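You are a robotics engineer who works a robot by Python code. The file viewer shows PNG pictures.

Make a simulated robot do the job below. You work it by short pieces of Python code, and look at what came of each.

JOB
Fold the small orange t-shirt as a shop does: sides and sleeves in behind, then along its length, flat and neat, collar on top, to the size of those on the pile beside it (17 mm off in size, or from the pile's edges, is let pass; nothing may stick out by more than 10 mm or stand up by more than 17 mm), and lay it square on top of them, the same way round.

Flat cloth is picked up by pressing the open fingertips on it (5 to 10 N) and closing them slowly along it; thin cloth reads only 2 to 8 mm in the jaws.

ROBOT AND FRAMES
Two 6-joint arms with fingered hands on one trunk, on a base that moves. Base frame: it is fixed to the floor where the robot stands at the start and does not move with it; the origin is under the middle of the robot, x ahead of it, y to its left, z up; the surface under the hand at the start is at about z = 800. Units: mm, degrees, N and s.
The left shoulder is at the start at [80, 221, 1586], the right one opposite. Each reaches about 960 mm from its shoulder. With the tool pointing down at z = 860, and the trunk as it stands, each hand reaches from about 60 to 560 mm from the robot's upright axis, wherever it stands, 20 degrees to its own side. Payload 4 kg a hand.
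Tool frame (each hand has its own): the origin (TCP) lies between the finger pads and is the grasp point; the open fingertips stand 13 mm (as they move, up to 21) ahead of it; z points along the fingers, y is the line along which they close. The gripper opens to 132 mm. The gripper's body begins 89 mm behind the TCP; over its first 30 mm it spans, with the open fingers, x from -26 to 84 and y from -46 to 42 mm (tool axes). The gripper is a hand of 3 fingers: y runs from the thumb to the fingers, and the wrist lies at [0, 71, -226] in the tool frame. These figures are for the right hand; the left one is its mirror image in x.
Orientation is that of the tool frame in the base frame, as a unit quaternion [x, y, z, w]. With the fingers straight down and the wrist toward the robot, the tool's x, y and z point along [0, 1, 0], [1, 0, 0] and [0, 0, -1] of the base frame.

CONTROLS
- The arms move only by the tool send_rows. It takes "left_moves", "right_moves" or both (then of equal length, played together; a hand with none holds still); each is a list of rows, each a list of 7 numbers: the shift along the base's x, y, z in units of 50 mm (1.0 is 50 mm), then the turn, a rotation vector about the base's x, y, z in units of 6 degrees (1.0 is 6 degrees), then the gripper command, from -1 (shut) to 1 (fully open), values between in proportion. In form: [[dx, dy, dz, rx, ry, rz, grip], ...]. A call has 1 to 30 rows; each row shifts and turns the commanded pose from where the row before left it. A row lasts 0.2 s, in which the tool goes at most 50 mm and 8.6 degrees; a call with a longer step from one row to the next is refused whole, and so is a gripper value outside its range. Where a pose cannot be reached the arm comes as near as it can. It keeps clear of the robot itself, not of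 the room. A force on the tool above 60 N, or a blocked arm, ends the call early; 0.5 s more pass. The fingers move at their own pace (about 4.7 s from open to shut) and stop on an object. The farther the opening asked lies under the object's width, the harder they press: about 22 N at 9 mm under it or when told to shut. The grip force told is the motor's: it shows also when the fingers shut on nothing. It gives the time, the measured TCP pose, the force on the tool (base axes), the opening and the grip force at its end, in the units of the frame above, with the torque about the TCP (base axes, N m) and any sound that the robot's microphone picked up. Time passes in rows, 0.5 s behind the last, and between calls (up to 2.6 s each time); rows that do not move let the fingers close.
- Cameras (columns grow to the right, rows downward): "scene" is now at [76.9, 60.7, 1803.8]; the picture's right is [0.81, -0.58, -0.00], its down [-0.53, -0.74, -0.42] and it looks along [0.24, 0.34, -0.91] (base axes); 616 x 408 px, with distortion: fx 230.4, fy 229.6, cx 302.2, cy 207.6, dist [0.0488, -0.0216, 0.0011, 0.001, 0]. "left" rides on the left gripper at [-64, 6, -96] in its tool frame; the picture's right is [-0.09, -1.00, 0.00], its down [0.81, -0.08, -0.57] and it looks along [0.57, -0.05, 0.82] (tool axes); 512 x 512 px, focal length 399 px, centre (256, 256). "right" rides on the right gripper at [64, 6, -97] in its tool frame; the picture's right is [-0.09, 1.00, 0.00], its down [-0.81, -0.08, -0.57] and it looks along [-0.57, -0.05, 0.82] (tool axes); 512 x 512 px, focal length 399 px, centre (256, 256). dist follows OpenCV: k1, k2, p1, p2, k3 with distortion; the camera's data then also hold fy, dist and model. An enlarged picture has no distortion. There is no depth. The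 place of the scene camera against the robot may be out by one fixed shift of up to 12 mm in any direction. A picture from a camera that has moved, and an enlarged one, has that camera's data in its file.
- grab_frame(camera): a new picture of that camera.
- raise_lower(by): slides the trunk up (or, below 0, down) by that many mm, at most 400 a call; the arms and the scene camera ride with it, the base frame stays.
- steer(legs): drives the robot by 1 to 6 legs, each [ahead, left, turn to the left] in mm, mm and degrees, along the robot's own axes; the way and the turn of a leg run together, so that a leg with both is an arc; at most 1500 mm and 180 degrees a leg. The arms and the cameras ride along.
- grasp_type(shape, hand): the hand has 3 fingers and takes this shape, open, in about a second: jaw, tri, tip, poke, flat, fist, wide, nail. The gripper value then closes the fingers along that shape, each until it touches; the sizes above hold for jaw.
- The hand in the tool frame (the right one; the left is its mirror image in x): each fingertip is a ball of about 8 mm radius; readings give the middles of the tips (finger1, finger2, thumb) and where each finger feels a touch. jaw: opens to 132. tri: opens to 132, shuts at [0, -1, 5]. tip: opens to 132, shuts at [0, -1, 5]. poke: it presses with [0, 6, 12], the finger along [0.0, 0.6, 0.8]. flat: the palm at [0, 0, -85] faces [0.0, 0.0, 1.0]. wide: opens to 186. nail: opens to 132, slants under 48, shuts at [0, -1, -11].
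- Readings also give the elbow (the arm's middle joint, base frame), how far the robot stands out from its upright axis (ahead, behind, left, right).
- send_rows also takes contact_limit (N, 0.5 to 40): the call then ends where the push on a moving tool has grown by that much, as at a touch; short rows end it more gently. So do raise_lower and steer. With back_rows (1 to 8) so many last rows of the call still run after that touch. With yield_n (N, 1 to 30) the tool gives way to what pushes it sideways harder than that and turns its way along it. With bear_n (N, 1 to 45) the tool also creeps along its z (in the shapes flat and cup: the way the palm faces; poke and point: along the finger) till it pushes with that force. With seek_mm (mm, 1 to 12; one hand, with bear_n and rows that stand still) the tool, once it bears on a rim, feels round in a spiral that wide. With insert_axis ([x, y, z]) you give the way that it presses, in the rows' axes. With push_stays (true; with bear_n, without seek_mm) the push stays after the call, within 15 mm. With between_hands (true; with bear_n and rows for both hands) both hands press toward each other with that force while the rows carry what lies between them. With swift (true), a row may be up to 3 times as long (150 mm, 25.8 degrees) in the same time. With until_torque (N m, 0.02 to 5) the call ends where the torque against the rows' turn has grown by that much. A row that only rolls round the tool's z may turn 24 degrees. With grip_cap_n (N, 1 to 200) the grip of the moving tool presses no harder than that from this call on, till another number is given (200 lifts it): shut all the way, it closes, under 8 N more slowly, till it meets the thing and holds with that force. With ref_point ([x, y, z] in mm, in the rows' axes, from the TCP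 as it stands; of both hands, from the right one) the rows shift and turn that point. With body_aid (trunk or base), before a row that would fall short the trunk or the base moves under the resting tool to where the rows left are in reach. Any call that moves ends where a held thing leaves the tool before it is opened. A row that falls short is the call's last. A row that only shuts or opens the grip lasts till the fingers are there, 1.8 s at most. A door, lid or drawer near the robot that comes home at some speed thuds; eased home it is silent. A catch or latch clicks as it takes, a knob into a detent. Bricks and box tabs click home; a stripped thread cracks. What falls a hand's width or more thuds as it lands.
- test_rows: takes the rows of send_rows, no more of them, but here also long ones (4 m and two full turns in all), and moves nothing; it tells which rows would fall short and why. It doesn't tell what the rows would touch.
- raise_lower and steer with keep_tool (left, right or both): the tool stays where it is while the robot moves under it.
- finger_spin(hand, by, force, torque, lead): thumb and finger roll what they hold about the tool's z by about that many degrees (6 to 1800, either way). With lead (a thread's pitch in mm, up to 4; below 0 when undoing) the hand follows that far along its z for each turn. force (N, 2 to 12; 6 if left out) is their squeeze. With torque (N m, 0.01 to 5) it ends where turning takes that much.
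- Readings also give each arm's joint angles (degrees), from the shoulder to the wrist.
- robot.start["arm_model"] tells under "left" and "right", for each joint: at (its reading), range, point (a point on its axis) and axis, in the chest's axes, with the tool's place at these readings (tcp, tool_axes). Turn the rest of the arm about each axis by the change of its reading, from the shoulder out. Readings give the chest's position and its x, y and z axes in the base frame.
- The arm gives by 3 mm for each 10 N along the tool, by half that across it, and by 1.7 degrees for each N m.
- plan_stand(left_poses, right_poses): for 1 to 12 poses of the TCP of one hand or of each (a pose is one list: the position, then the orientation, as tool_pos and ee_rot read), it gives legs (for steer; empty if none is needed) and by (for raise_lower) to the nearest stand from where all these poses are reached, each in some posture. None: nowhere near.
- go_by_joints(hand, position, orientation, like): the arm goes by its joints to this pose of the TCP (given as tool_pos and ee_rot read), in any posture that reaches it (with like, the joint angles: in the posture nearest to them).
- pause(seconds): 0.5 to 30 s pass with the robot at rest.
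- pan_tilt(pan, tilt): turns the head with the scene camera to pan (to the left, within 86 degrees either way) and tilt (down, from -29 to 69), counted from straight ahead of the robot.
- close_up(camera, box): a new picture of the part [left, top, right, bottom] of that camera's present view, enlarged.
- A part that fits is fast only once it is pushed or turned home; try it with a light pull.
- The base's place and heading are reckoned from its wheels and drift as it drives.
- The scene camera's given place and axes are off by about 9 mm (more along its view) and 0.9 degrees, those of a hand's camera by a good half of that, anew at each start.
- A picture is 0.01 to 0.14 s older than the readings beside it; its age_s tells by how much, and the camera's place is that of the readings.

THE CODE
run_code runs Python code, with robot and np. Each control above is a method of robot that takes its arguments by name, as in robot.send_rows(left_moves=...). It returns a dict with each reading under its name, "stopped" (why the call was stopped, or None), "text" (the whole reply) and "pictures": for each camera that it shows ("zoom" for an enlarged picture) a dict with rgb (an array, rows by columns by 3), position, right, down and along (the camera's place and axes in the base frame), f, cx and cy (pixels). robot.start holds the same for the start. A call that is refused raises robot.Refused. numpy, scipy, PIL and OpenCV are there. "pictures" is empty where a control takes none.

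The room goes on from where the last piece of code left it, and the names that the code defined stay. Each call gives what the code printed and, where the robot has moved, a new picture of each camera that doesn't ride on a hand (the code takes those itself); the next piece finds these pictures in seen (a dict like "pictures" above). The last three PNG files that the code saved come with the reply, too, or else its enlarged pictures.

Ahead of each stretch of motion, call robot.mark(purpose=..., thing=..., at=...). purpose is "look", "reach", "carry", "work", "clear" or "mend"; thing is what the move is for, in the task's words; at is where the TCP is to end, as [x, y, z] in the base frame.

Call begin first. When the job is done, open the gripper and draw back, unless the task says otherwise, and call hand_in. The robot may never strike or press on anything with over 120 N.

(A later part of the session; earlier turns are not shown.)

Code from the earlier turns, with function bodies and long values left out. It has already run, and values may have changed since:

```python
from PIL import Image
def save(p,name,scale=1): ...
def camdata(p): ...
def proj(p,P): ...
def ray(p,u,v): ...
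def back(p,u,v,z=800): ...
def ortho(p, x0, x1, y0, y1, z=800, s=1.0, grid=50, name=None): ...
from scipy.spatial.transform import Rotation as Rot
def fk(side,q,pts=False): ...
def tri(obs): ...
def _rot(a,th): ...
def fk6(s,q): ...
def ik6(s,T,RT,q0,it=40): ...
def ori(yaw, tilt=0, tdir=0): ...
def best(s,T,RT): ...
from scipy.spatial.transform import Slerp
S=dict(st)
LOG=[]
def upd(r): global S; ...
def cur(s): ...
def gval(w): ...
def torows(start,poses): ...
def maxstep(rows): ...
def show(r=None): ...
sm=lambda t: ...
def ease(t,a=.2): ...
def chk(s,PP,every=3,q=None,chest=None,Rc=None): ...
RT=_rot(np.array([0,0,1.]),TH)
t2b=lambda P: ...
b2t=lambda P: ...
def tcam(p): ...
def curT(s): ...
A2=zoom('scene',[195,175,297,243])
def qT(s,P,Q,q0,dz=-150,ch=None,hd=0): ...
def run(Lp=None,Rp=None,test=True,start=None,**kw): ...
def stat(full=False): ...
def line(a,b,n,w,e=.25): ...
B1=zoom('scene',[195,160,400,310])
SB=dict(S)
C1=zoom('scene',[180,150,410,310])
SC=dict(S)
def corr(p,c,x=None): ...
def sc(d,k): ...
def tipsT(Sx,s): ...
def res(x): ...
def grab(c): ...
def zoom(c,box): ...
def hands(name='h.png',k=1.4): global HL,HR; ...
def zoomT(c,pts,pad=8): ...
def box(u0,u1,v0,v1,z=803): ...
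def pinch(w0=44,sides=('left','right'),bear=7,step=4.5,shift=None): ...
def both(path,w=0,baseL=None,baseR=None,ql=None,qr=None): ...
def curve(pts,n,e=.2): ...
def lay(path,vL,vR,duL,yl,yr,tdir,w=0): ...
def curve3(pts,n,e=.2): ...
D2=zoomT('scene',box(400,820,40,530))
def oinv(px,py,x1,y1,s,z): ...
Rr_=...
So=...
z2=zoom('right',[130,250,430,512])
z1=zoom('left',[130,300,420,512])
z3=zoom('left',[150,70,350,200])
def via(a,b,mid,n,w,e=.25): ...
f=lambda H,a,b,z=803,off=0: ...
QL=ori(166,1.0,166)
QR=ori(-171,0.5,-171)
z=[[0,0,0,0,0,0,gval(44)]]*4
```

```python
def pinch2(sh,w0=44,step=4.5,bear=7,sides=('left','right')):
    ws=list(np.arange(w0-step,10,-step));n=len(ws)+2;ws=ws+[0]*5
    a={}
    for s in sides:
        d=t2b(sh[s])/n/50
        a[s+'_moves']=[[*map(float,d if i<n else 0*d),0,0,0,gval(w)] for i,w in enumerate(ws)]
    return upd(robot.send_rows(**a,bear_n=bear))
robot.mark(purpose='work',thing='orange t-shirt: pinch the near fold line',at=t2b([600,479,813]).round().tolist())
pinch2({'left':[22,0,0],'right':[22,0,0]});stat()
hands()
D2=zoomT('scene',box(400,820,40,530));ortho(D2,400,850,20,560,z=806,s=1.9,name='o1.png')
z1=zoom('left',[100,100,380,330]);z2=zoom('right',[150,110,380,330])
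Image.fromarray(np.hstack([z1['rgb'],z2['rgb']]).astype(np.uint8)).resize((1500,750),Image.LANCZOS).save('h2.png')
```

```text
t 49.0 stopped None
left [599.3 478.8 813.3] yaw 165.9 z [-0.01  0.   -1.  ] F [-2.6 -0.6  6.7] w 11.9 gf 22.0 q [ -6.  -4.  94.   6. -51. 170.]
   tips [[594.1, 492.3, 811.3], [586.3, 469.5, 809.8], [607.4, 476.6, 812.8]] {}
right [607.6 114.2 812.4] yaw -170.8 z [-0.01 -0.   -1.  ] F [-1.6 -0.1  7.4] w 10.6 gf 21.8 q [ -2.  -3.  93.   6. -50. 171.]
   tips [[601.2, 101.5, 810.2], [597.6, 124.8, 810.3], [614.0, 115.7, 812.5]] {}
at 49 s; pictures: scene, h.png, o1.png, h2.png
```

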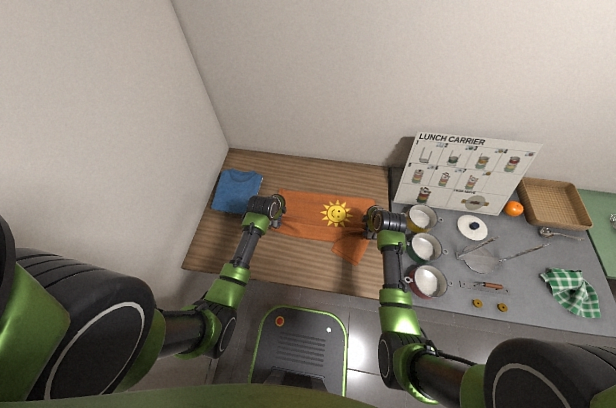

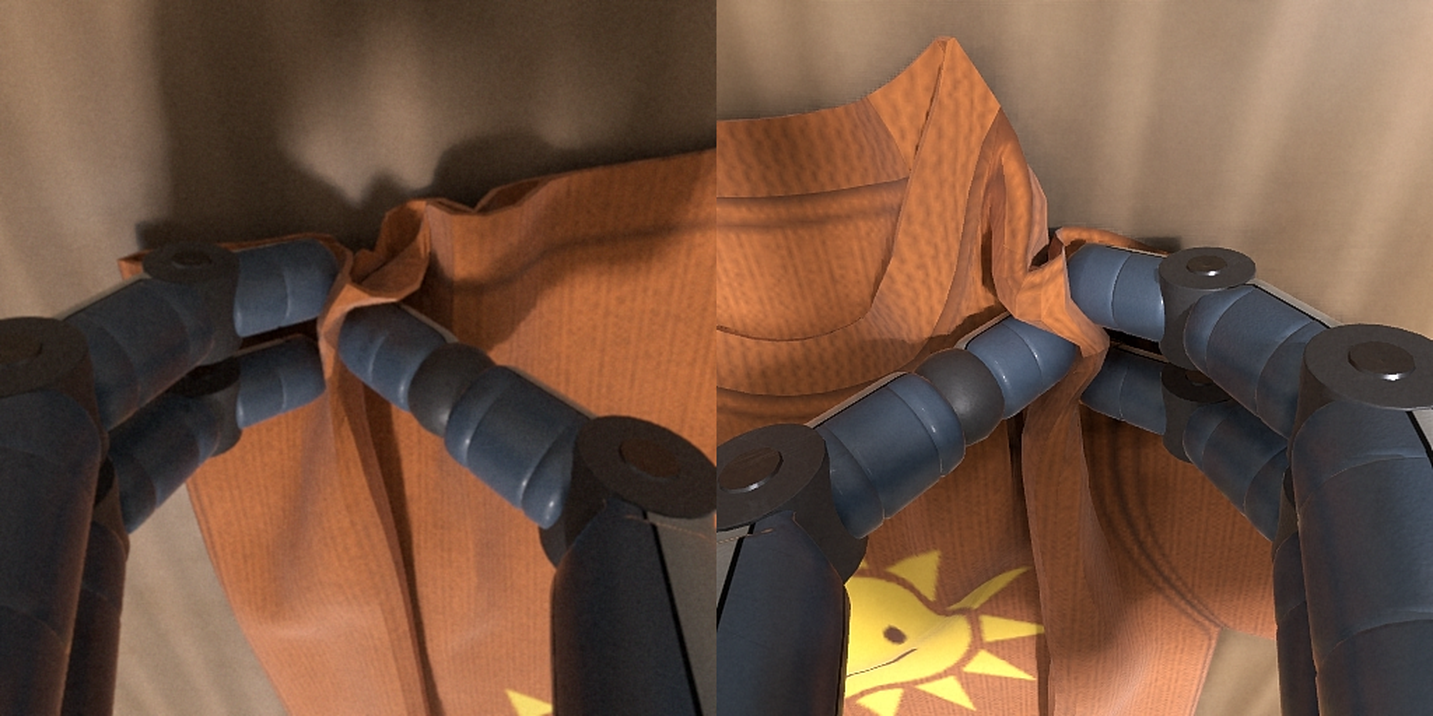

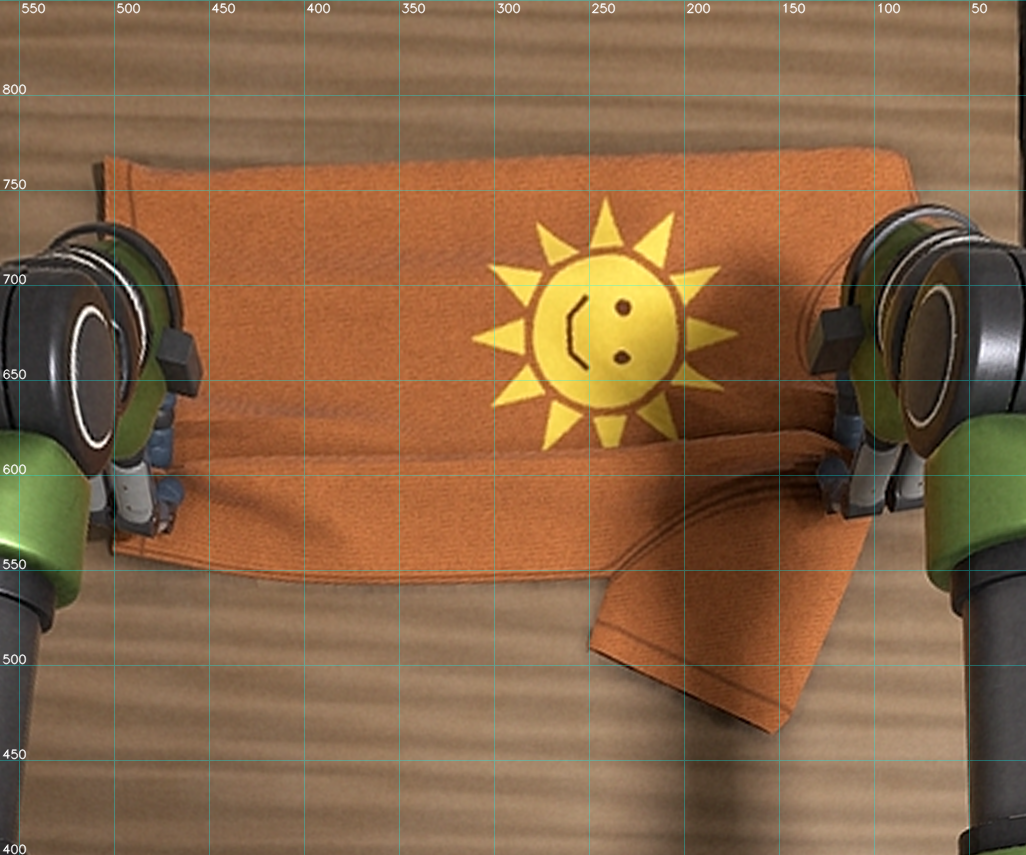

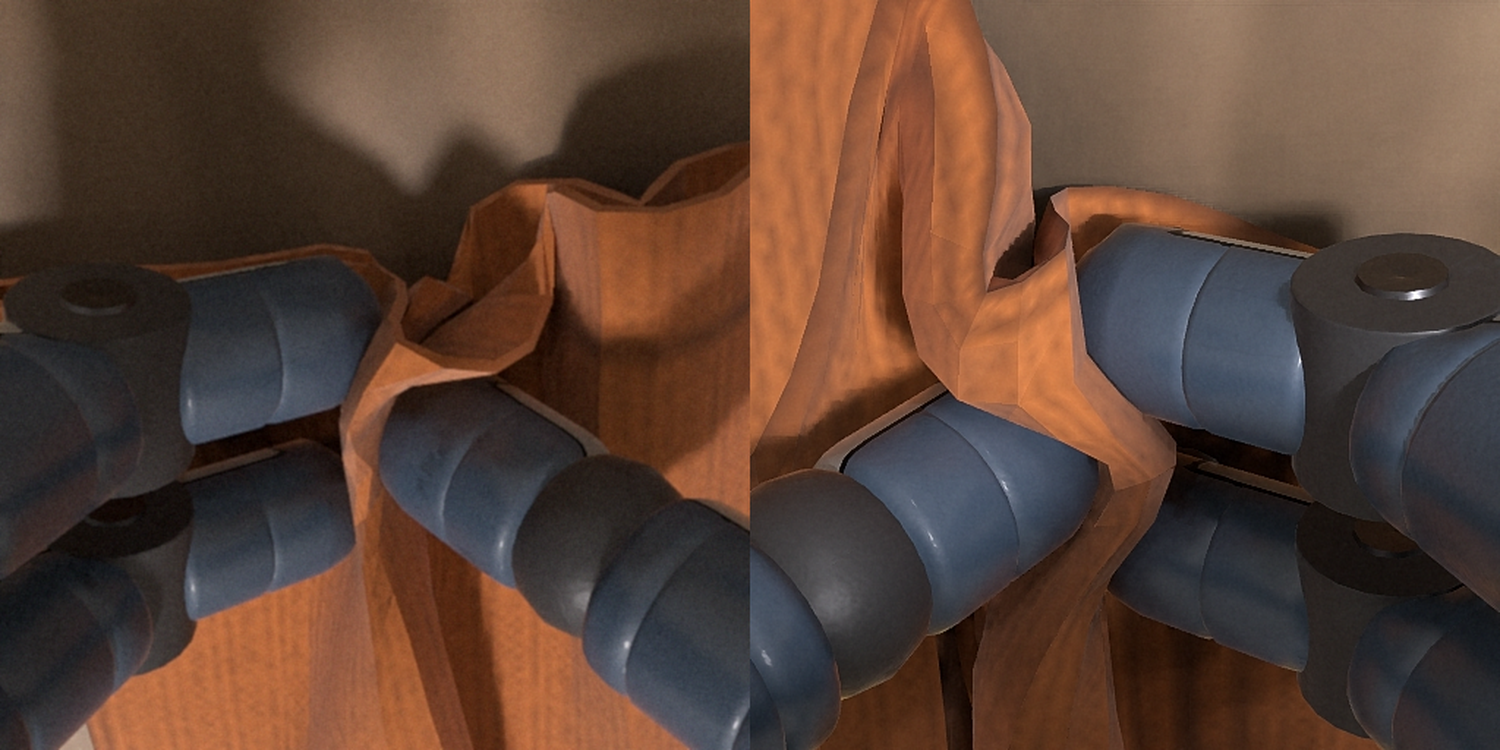

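```python
pL0,_=curT('left');pR0,_=curT('right')
def lay2(path,w=0):
    Lp=[];Rp=[]
    for i,z,tl,sp in path:
        Lp.append((np.array([pL0[0]+i,pL0[1]+sp,z]),ori(165,tl,0),w));Rp.append((np.array([pR0[0]+i,pR0[1]-sp,z]),ori(-169.5,tl,0),w))
    return Lp,Rp
path=curve3([(0,814,0,0),(5,835,2,.5),(25,868,8,1.5),(60,915,17,2.5),(100,956,27,3),(135,975,33,3),(160,980,35,3)],19,.15)
Lp,Rp=lay2(path)
robot.mark(purpose='work',thing='orange t-shirt: fold the near side and sleeve in behind',at=t2b(Lp[-1][0]).round().tolist())
run(Lp,Rp);stat()
hands()
D2=zoomT('scene',box(560,830,40,530)+box(700,800,60,510,980));save(D2,'z.png',1.8)
```

```text
t 53.2 stopped None
left [759.2 482.  977.4] yaw 162.1 z [ 0.57  0.   -0.82] F [-1.5 -0.3 -0.5] w 11.3 gf 21.8 q [ -5.   2. 102.   9. -29. 162.]
   tips [[756.3, 495.5, 972.8], [751.3, 472.4, 967.7], [766.0, 479.7, 981.7]] {}
right [767.8 110.9 976.5] yaw -167.4 z [ 0.57  0.   -0.82] F [-0.9  0.3  1.1] w 9.4 gf 21.9 q [ -1.   3. 100.  12. -29. 162.]
   tips [[765.9, 98.4, 970.7], [760.7, 121.5, 968.5], [773.0, 112.6, 980.3]] {}
at 54 s; pictures: scene, h.png, z.png
```

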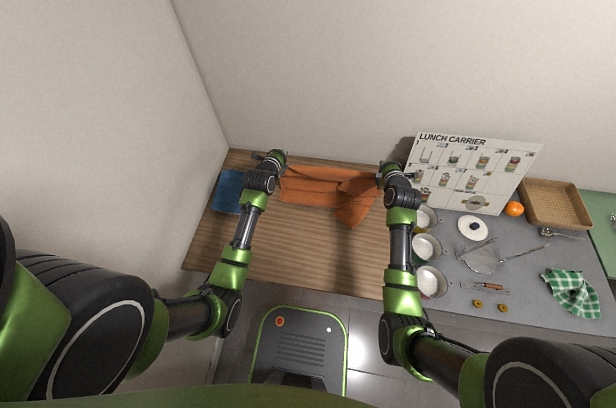

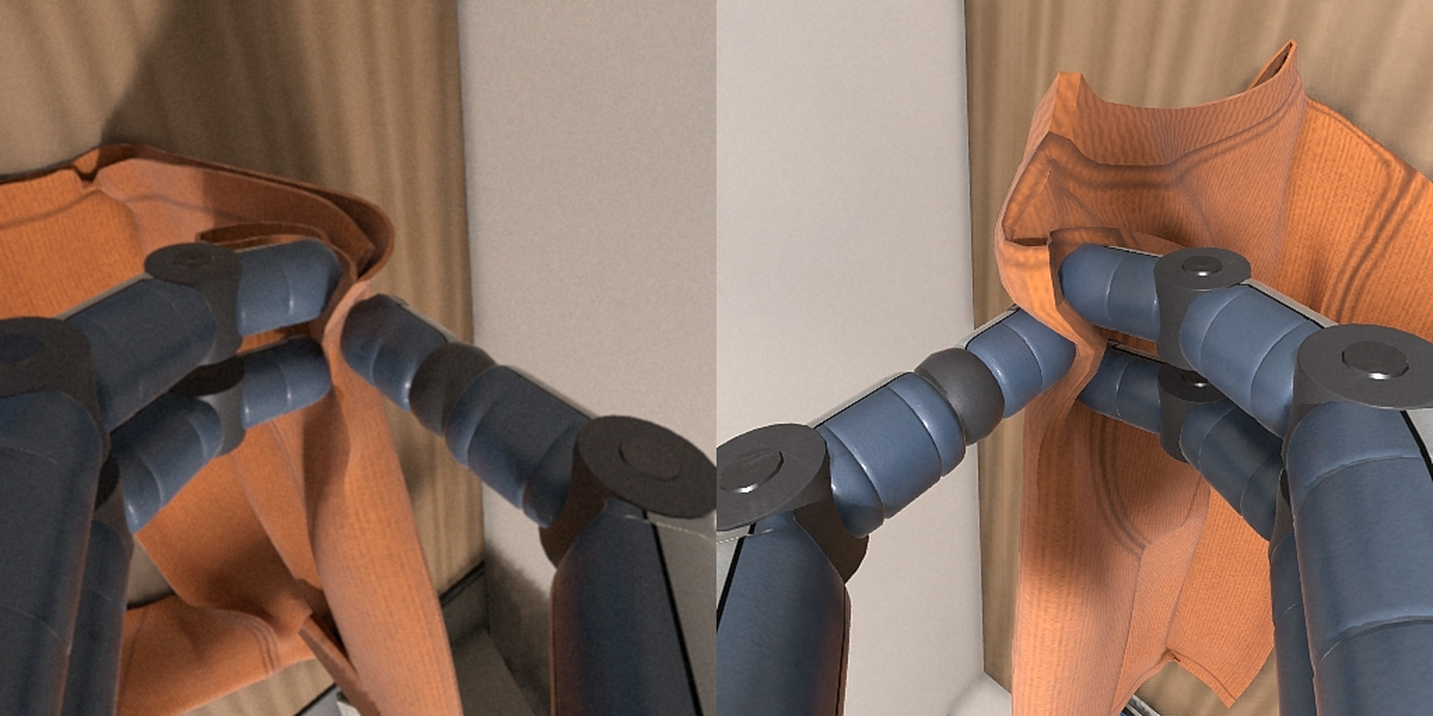

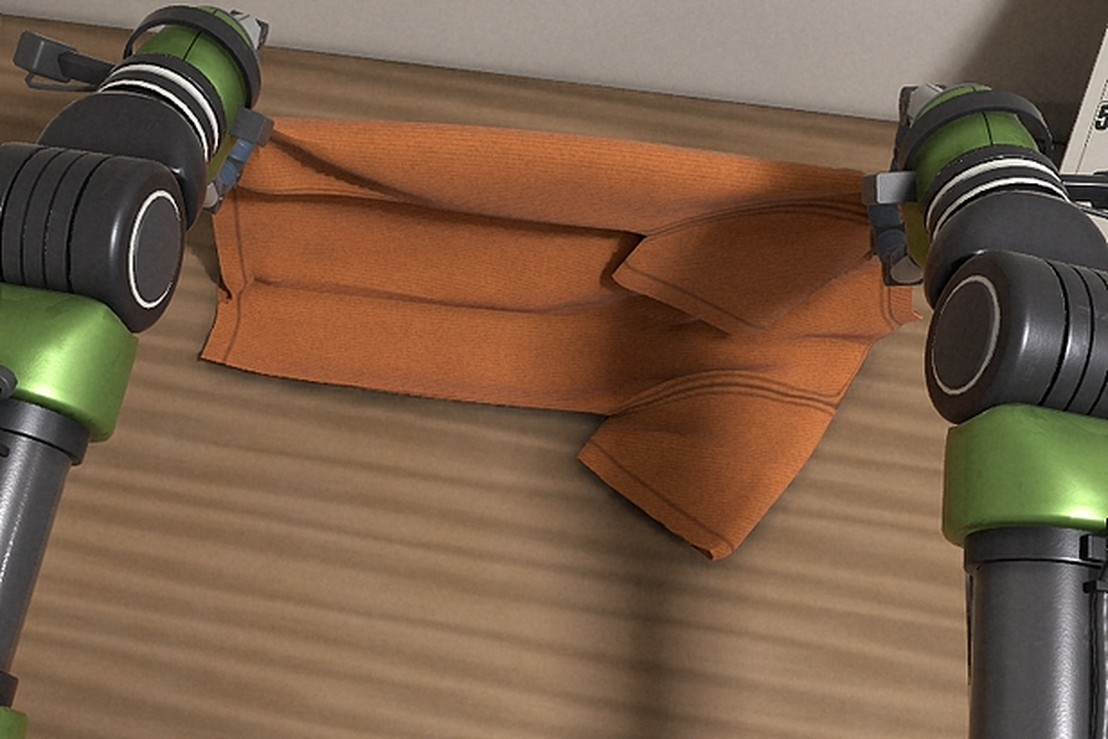

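```python
z1=zoom('left',[110,370,300,512]);z2=zoom('right',[240,260,420,460])
Image.fromarray(np.hstack([z1['rgb'],z2['rgb']]).astype(np.uint8)).resize((1500,750),Image.LANCZOS).save('h2.png')
g=lambda a,b,k=1.8:((a+.5)/k-.5,(b+.5)/k-.5)
for z in(815,830,845,860,875,890): print(z,back(D2,*g(735,337),z).round(),back(D2,*g(612,277),z).round(),back(D2,*g(643,236),z+25).round(),back(HL,*g(300,630,1.4),z).round())
ortho(D2,560,900,20,560,z=806,s=2.2,name='o1.png')
z3=zoom('left',[0,80,300,260]);save(z3,'z.png',1.8)
```

```text
815 [766. 167. 815.] [799. 248. 815.] [816. 233. 840.] [759. 147. 815.]
830 [756. 170. 830.] [789. 249. 830.] [806. 235. 855.] [756. 170. 830.]
845 [747. 173. 845.] [779. 251. 845.] [795. 236. 870.] [754. 194. 845.]
860 [737. 176. 860.] [769. 252. 860.] [784. 238. 885.] [751. 218. 860.]
875 [728. 178. 875.] [759. 253. 875.] [774. 240. 900.] [748. 242. 875.]
890 [718. 181. 890.] [749. 255. 890.] [763. 241. 915.] [745. 266. 890.]
at 54 s; pictures: h2.png, o1.png, z.png
```

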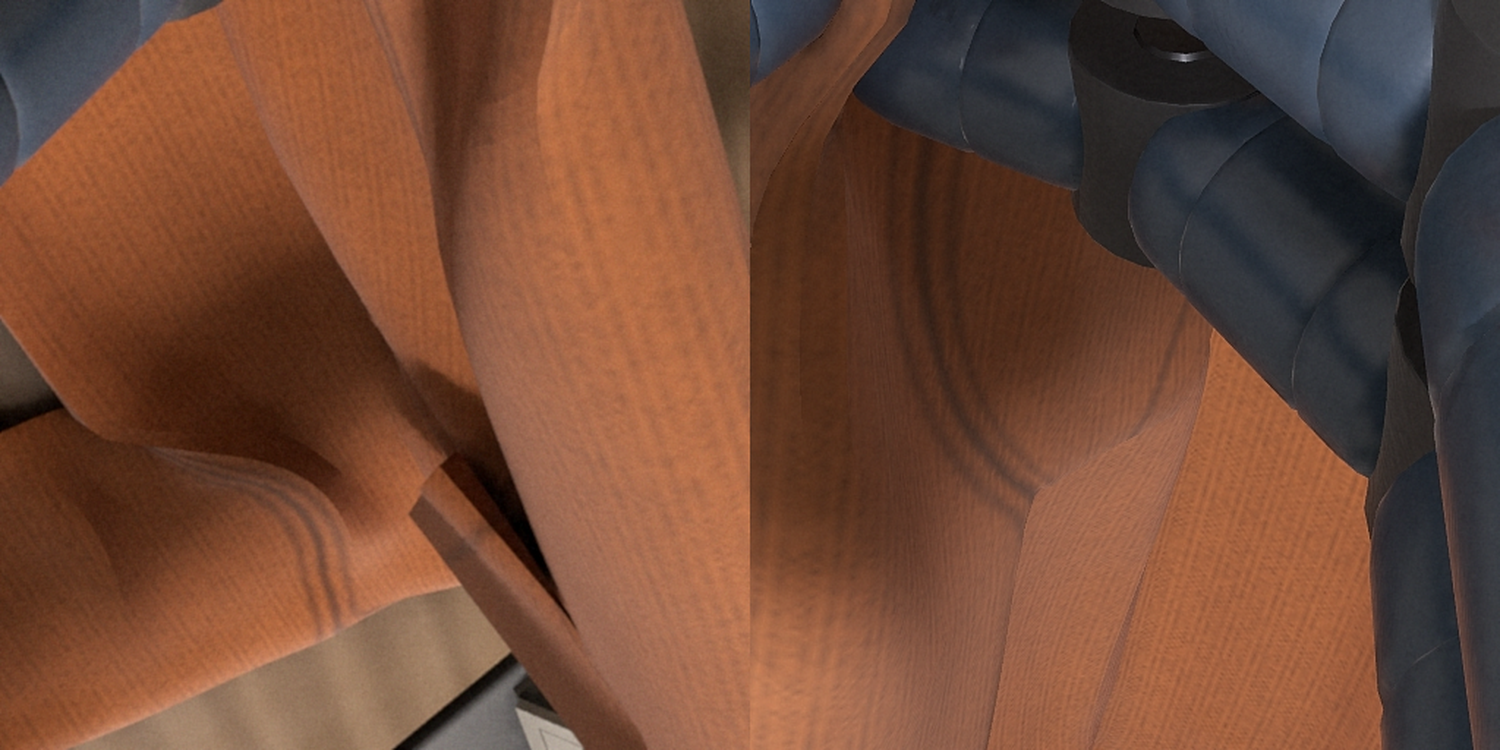

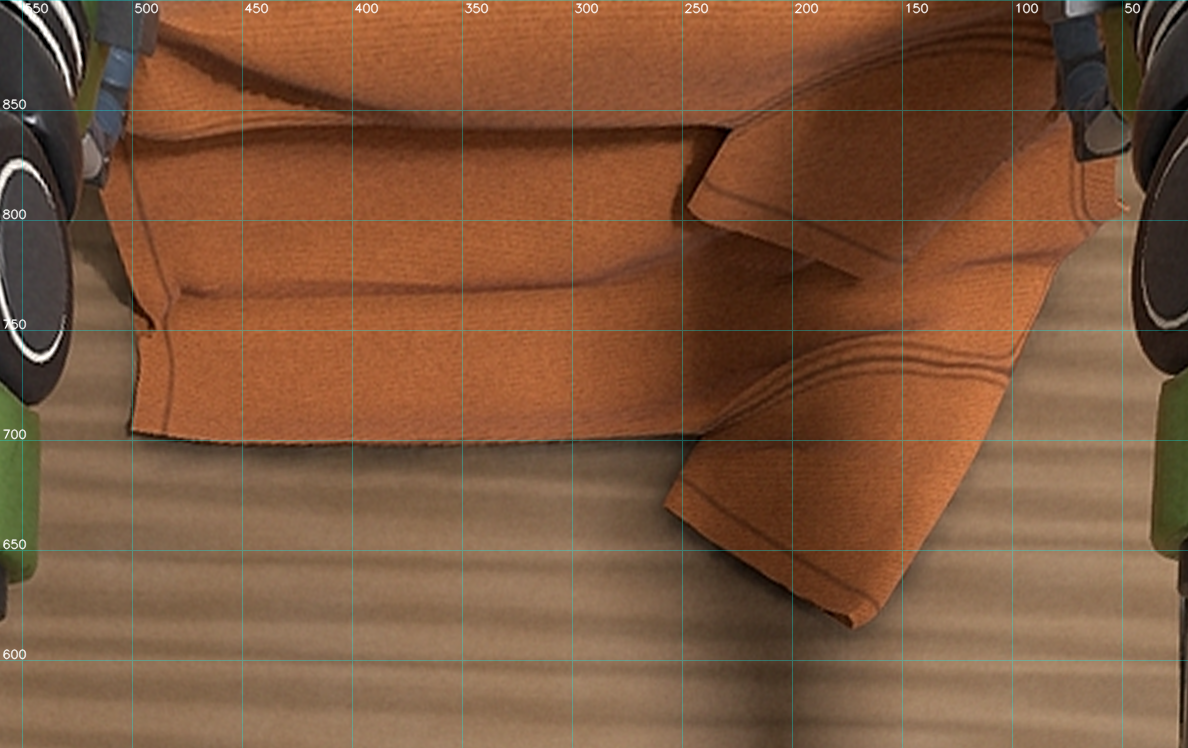

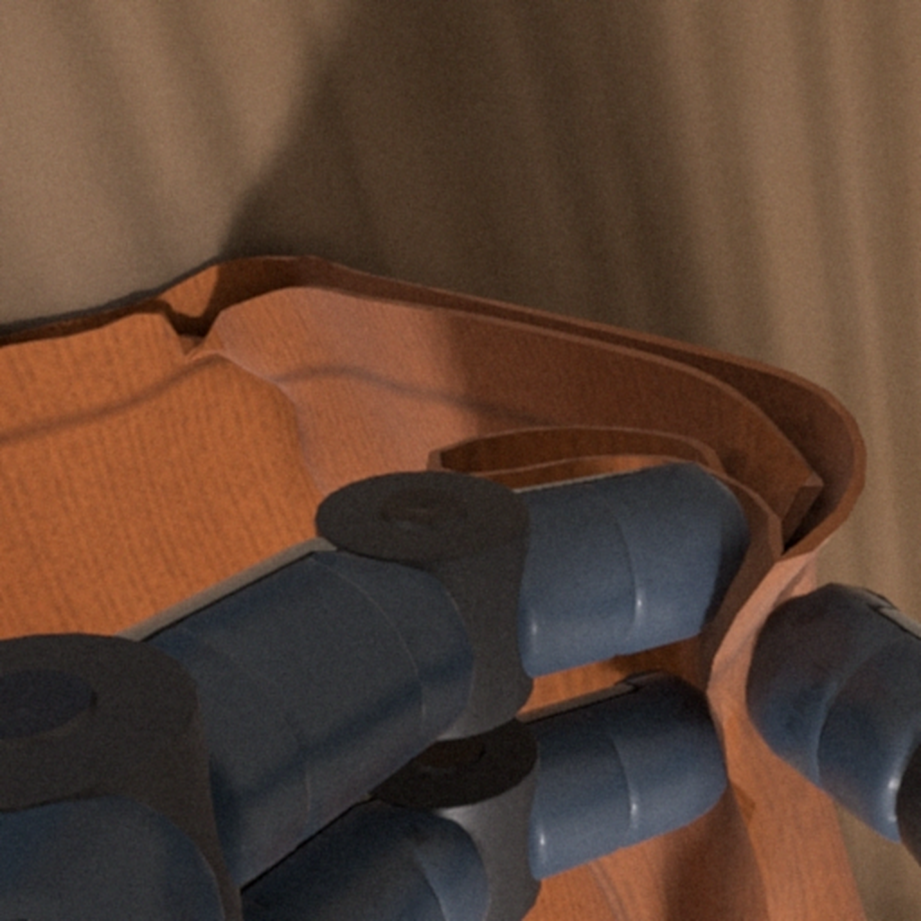

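```python
path=curve3([(160,977,35,3),(156,962,35,3),(140,953,35,3),(115,938,35,3),(85,909,35,3),(60,881,35,3)],12,.15)
Lp,Rp=lay2(path)
robot.mark(purpose='work',thing='orange t-shirt: lay the near side and sleeve under',at=t2b([593,482,823]).round().tolist())
run(Lp,Rp);stat()
hands()
D2=zoomT('scene',box(560,830,40,530));save(D2,'z.png',1.8)
```

```text
t 56.4 stopped None
left [660.  481.9 881.4] yaw 162.1 z [ 0.57  0.   -0.82] F [-0.8 -0.6 -0.3] w 11.3 gf 22.1 q [ -7. -13. 100.  13. -13. 158.]
   tips [[657.1, 495.4, 876.8], [652.1, 472.3, 871.7], [666.9, 479.6, 885.7]] {}
right [668.4 111.  881.7] yaw -167.1 z [ 0.57 -0.   -0.82] F [-0.5  0.2  1.9] w 9.1 gf 21.8 q [ -1. -12.  99.  23. -14. 150.]
   tips [[666.5, 98.4, 876.0], [661.2, 121.6, 873.6], [674.1, 112.1, 883.3]] {}
at 57 s; pictures: scene, h.png, z.png
```

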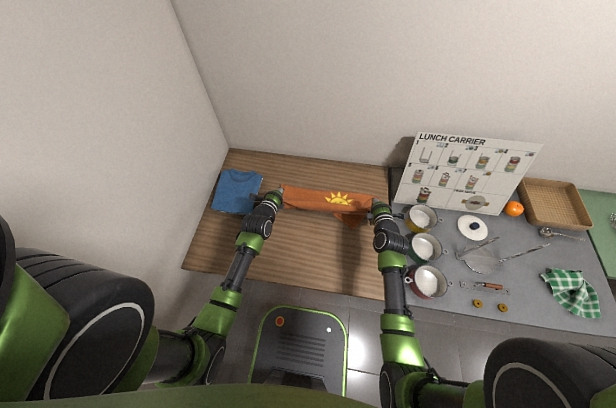

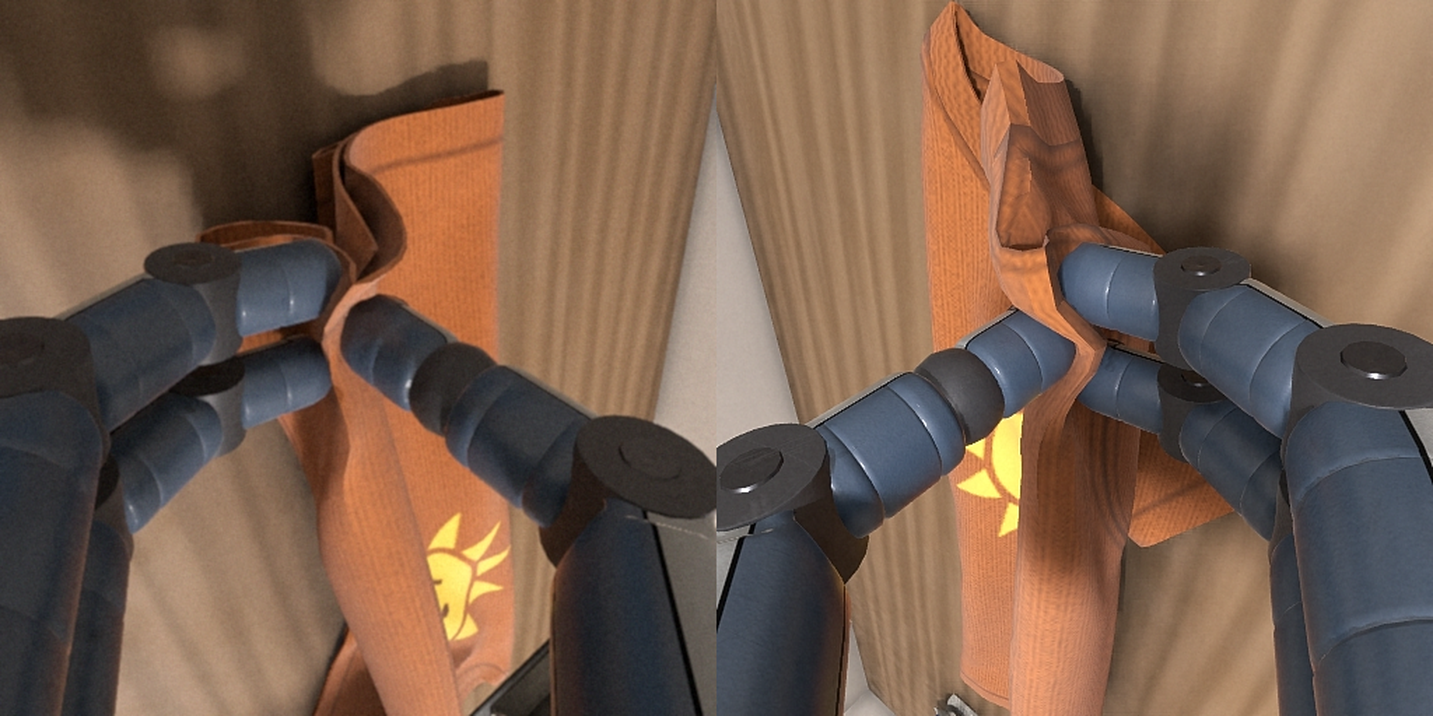

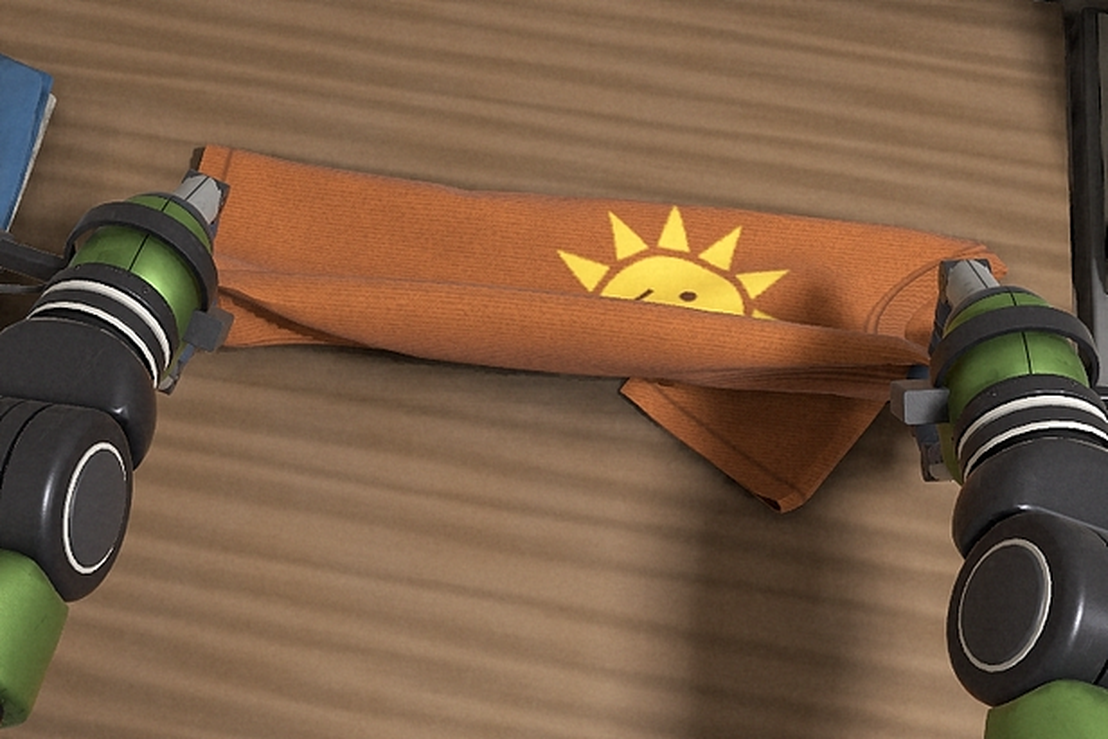

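```python
P,Q=curT('left')
for z in(850,840,830): X=back(HL,143,170,z);print(X.round(),np.linalg.norm(X-P).round())
path=curve3([(60,881,35,3),(51,861,35,3),(39,849,34,3),(20,839,28,3),(2,828,20,3),(-7,824,16,3)],11,.15)
Lp,Rp=lay2(path)
run(Lp,Rp);stat()
hands()
D2=zoomT('scene',box(540,830,40,530));ortho(D2,520,830,20,560,z=810,s=2.2,name='o1.png')
```

```text
[647. 501. 850.] 39.0
[650. 497. 840.] 45.0
[653. 494. 830.] 53.0
t 59.7 stopped None
left [591.7 481.9 824.1] yaw 164.2 z [ 0.28 -0.   -0.96] F [-0.  -0.5  0.4] w 10.8 gf 21.4 q [ -6. -14. 101.   9. -31. 164.]
   tips [[587.1, 495.7, 818.8], [580.9, 472.4, 817.5], [599.5, 479.5, 826.0]] {}
right [599.5 111.2 823.9] yaw -169.2 z [ 0.27  0.   -0.96] F [0.7 0.3 0.5] w 9.1 gf 22.2 q [ -1. -14. 100.  11. -31. 164.]
   tips [[595.7, 98.6, 819.1], [590.1, 121.8, 818.6], [604.9, 111.7, 825.9]] {}
at 61 s; pictures: scene, h.png, o1.png
```

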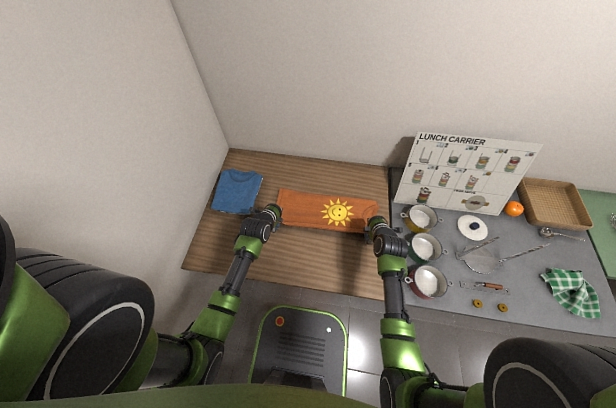

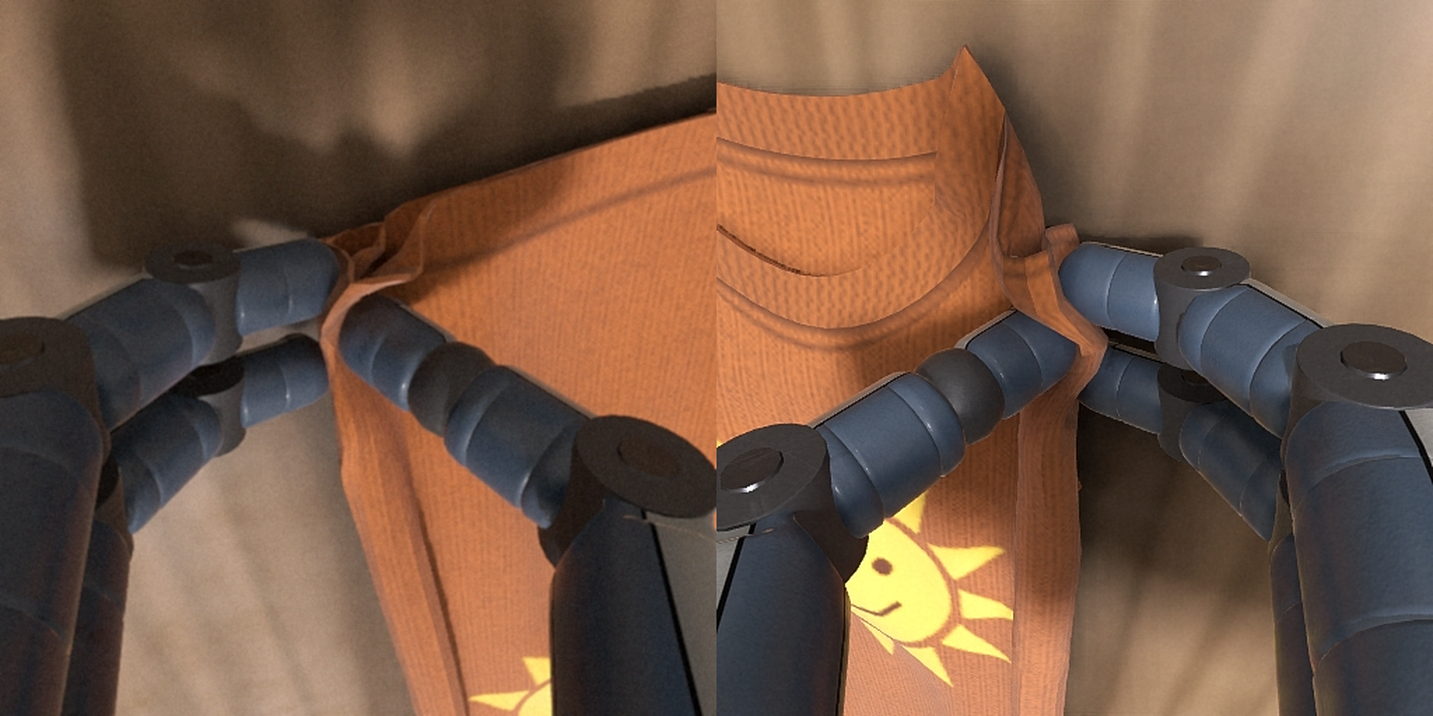

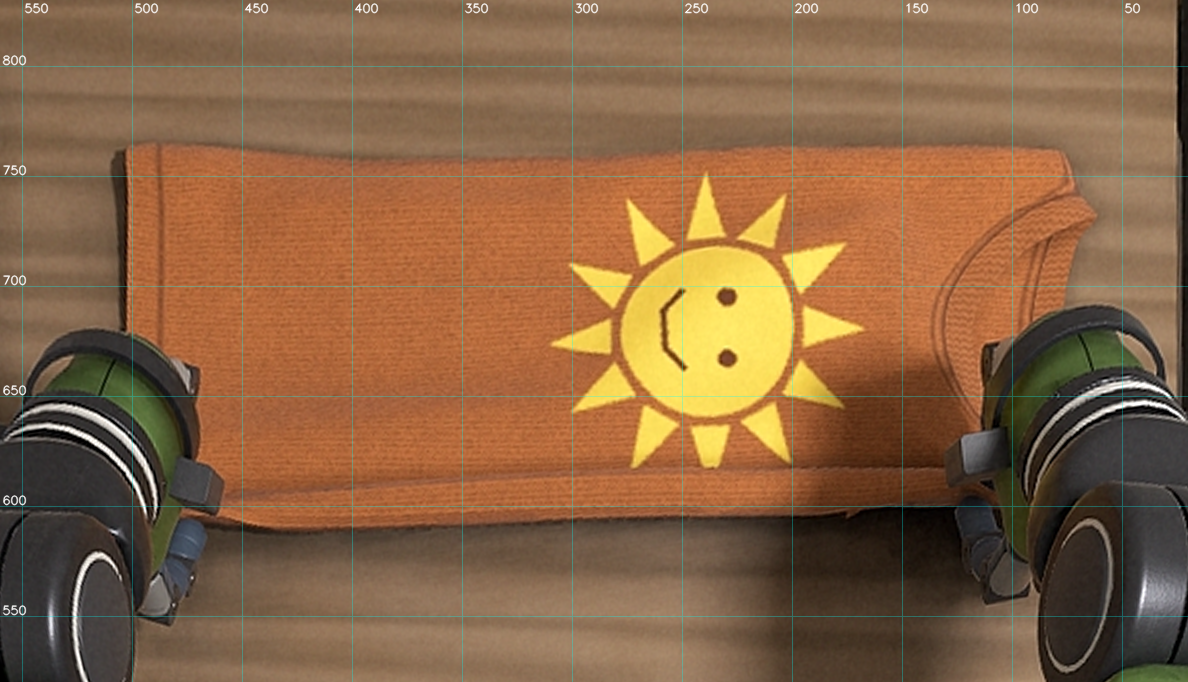

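```python
pl_,ql_=curT('left');pr_,qr_=curT('right')
robot.mark(purpose='clear',thing='orange t-shirt',at=t2b(pl_+[0,0,70]).round().tolist())
rel=[(-1,0,50),(-3,1,50),(-5,2,50),(-6,3,50),(-7,4,50),(-7,5,50),(-7,6,50),(-7,9,50),(-6,17,50),(-5,30,50),(-3,45,50),(0,60,50),(2,70,50)]
Lp=[(pl_+[du,0,dz],ql_,w) for du,dz,w in rel];Rp=[(pr_+[du,0,dz],qr_,w) for du,dz,w in rel]
run(Lp,Rp);stat()
hands()
D2=zoomT('scene',box(540,830,40,530));ortho(D2,520,830,20,560,z=810,s=2.2,name='o1.png')
```

```text
t 65.0 stopped None
left [594.  481.7 893.9] yaw 164.2 z [ 0.28 -0.   -0.96] F [-0.4 -0.  -0.5] w 49.8 gf 0.1 q [ -6. -15. 113.   7. -42. 167.]
   tips [[567.7, 502.2, 880.9], [561.9, 478.2, 878.8], [626.5, 472.1, 899.1]] {}
right [602.1 110.6 893.4] yaw -169.2 z [ 0.27  0.   -0.96] F [-0.  -0.1  0.2] w 50.2 gf 0.0 q [ -1. -14. 112.   8. -43. 167.]
   tips [[574.4, 92.0, 880.2], [570.9, 116.2, 879.3], [635.8, 116.5, 898.3]] {}
at 65 s; pictures: scene, h.png, o1.png
```

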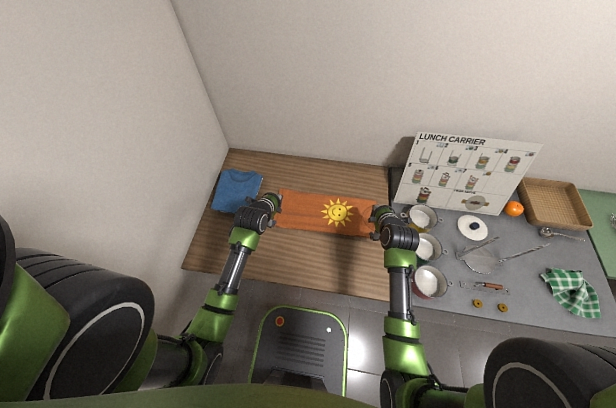

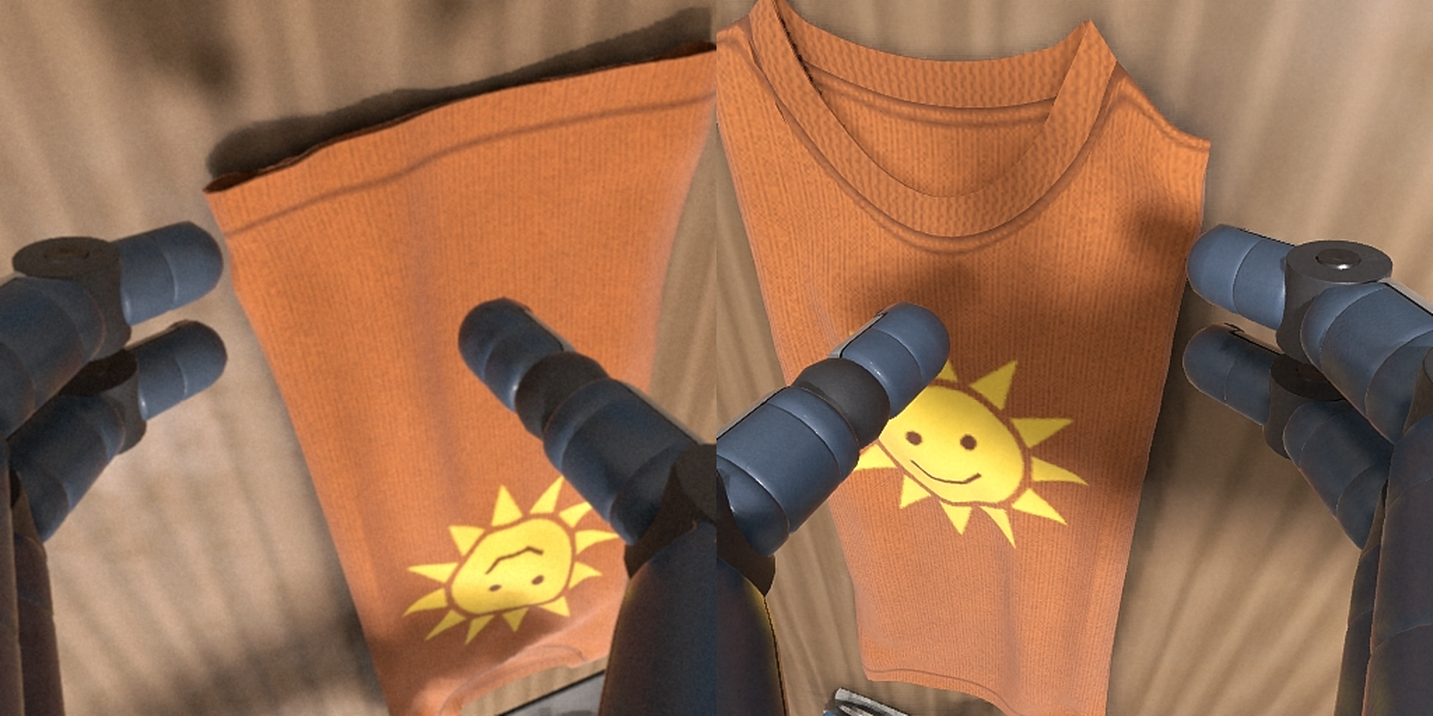

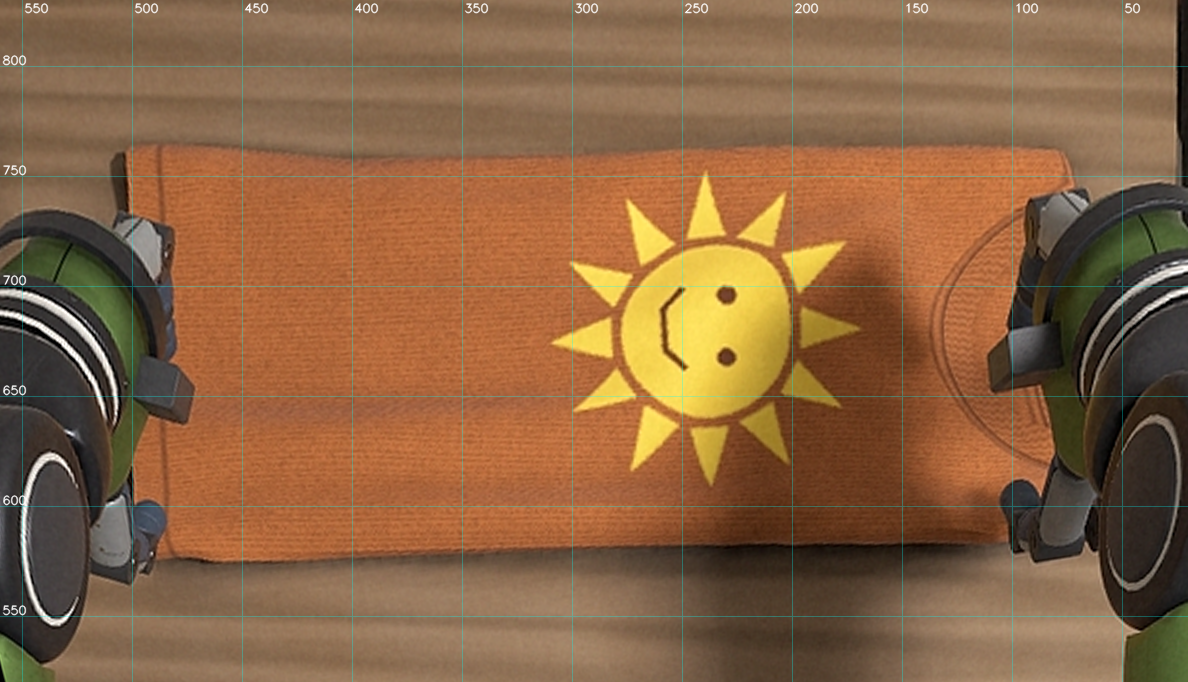

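```python
def triO(H,a,b,px,py,off=0):
    X=oinv(px,py,830,560,2.2,810);uv=proj(D2,X)
    return tri([(H,(a+.5)/1.4-.5-off,(b+.5)/1.4-.5),(D2,*uv)])
for nm,(a,b),(c,d) in [('eye f',(913,438),(727,295)),('eye n',(968,442),(727,357)),('t',(1017,361),(846,409)),('t',(1073,419),(791,465)),('t',(1088,484),(711,487)),('t',(1067,524),(631,471)),('t',(1015,547),(573,412)),('t',(961,535),(551,343)),('t',(900,508),(569,263))]:
    P,e=triO(HR,a,b,c,d,512);print(nm,P.round(1),e)
for nm,(a,b),(c,d) in [('eye f',(538,580),(727,295)),('eye n',(494,588),(727,357)),('t',(503,484),(551,343)),('t',(563,476),(569,263)),('t',(591,502),(626,199)),('t',(448,526),(573,412)),('t',(407,567),(631,471)),('t',(568,617),(861,328))]:
    P,e=triO(HL,a,b,c,d);print('L',nm,P.round(1),e)
for z in(805,812,820):
    print(z,'collar tips',f(HR,1090,19,z,512),f(HR,775,-4,z,512),'neck',f(HR,950,61,z,512),'sh',f(HR,1210,142,z,512),'hem',f(HL,204,190,z),f(HL,450,103,z),f(HL,712,50,z))
# black box opposite the camera, in the left tool frame
def totool(p,Sx,s):
    P=b2t(Sx[s+'_tool_pos']);Q=RT.T@Rot.from_quat(Sx[s+'_ee_rot']).as_matrix();q=dict(p)
    q['position']=Q.T@(p['position']-P)
    for k in('right','down','along'): q[k]=Q.T@p[k]
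    return q
SA=LOG[2]
print(tri([(totool(corr(A2,'scene'),SA,'left'),222/1.6,412/1.6),(totool(corr(C1,'scene'),SC,'left'),449/1.6,128/1.6),(totool(corr(B1,'scene'),SB,'left'),433/1.6,93/1.6),(totool(D2,S,'left'),*proj(D2,oinv(163,390,830,560,2.2,810)))]))
print(S['chest position'],b2t(S['chest position']),S['stands out'])
save(zoom('scene',[160,170,300,330]),'z.png',1.8)
save(zoom('scene',[230,280,380,408]),'z2.png',1.5)
```

```text
eye f [689.5 230.6 821.1] [np.float64(0.1), np.float64(0.1)]
eye n [664.6 229.9 815.3] [np.float64(0.1), np.float64(0.1)]
t [640.8 176.4 816.8] [np.float64(0.3), np.float64(0.3)]
t [616.3 200.9 814.8] [np.float64(0.1), np.float64(0.1)]
t [606.4 237.  814.4] [np.float64(0.0), np.float64(0.0)]
t [615.  273.  810.8] [np.float64(0.3), np.float64(0.3)]
t [640.8 299.4 813.3] [np.float64(0.1), np.float64(0.1)]
t [674.2 309.3 809. ] [np.float64(0.1), np.float64(0.1)]
t [710.7 301.1 809.2] [np.float64(0.0), np.float64(0.0)]
L eye f [689.7 230.4 819.6] [np.float64(0.6), np.float64(0.6)]
L eye n [664.1 229.9 814.3] [np.float64(1.0), np.float64(1.0)]
L t [674.6 309.3 807.4] [np.float64(0.5), np.float64(0.5)]
L t [709.6 301.1 809.5] [np.float64(0.8), np.float64(0.8)]
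L t [730.5 275.  814.8] [np.float64(5.2), np.float64(5.2)]
L t [640.1 299.5 813.1] [np.float64(0.8), np.float64(0.8)]
L t [615.2 273.  809.5] [np.float64(0.6), np.float64(0.6)]
L t [699.1 168.9 810.2] [np.float64(16.4), np.float64(16.4)]
805 collar tips [625.6  58.5 805. ] [732.4  62.2 805. ] neck [670.6  74.4 805. ] sh [584.7  87.  805. ] hem [574.1 493.  805. ] [659.4 500.7 805. ] [762.  496.7 805. ]
812 collar tips [623.9  58.1 812. ] [726.6  61.6 812. ] neck [667.1  73.3 812. ] sh [584.5  85.4 812. ] hem [574.3 494.9 812. ] [656.3 502.3 812. ] [755.1 498.5 812. ]
820 collar tips [621.8  57.6 820. ] [719.9  61.  820. ] neck [663.1  72.1 820. ] sh [584.3  83.7 820. ] hem [574.5 497.  820. ] [652.8 504.1 820. ] [747.2 500.5 820. ]
(array([  34.75657231,   -0.91183615, -122.87224308]), [np.float64(0.2), np.float64(1.0), np.float64(0.7), np.float64(0.2)])
[-32.4, 327.3, 1455.7] [ 104.07073234  312.00053312 1455.7       ] [560.0, 290.0, 300.0, 290.0]
at 65 s; pictures: z.png, z2.png
```

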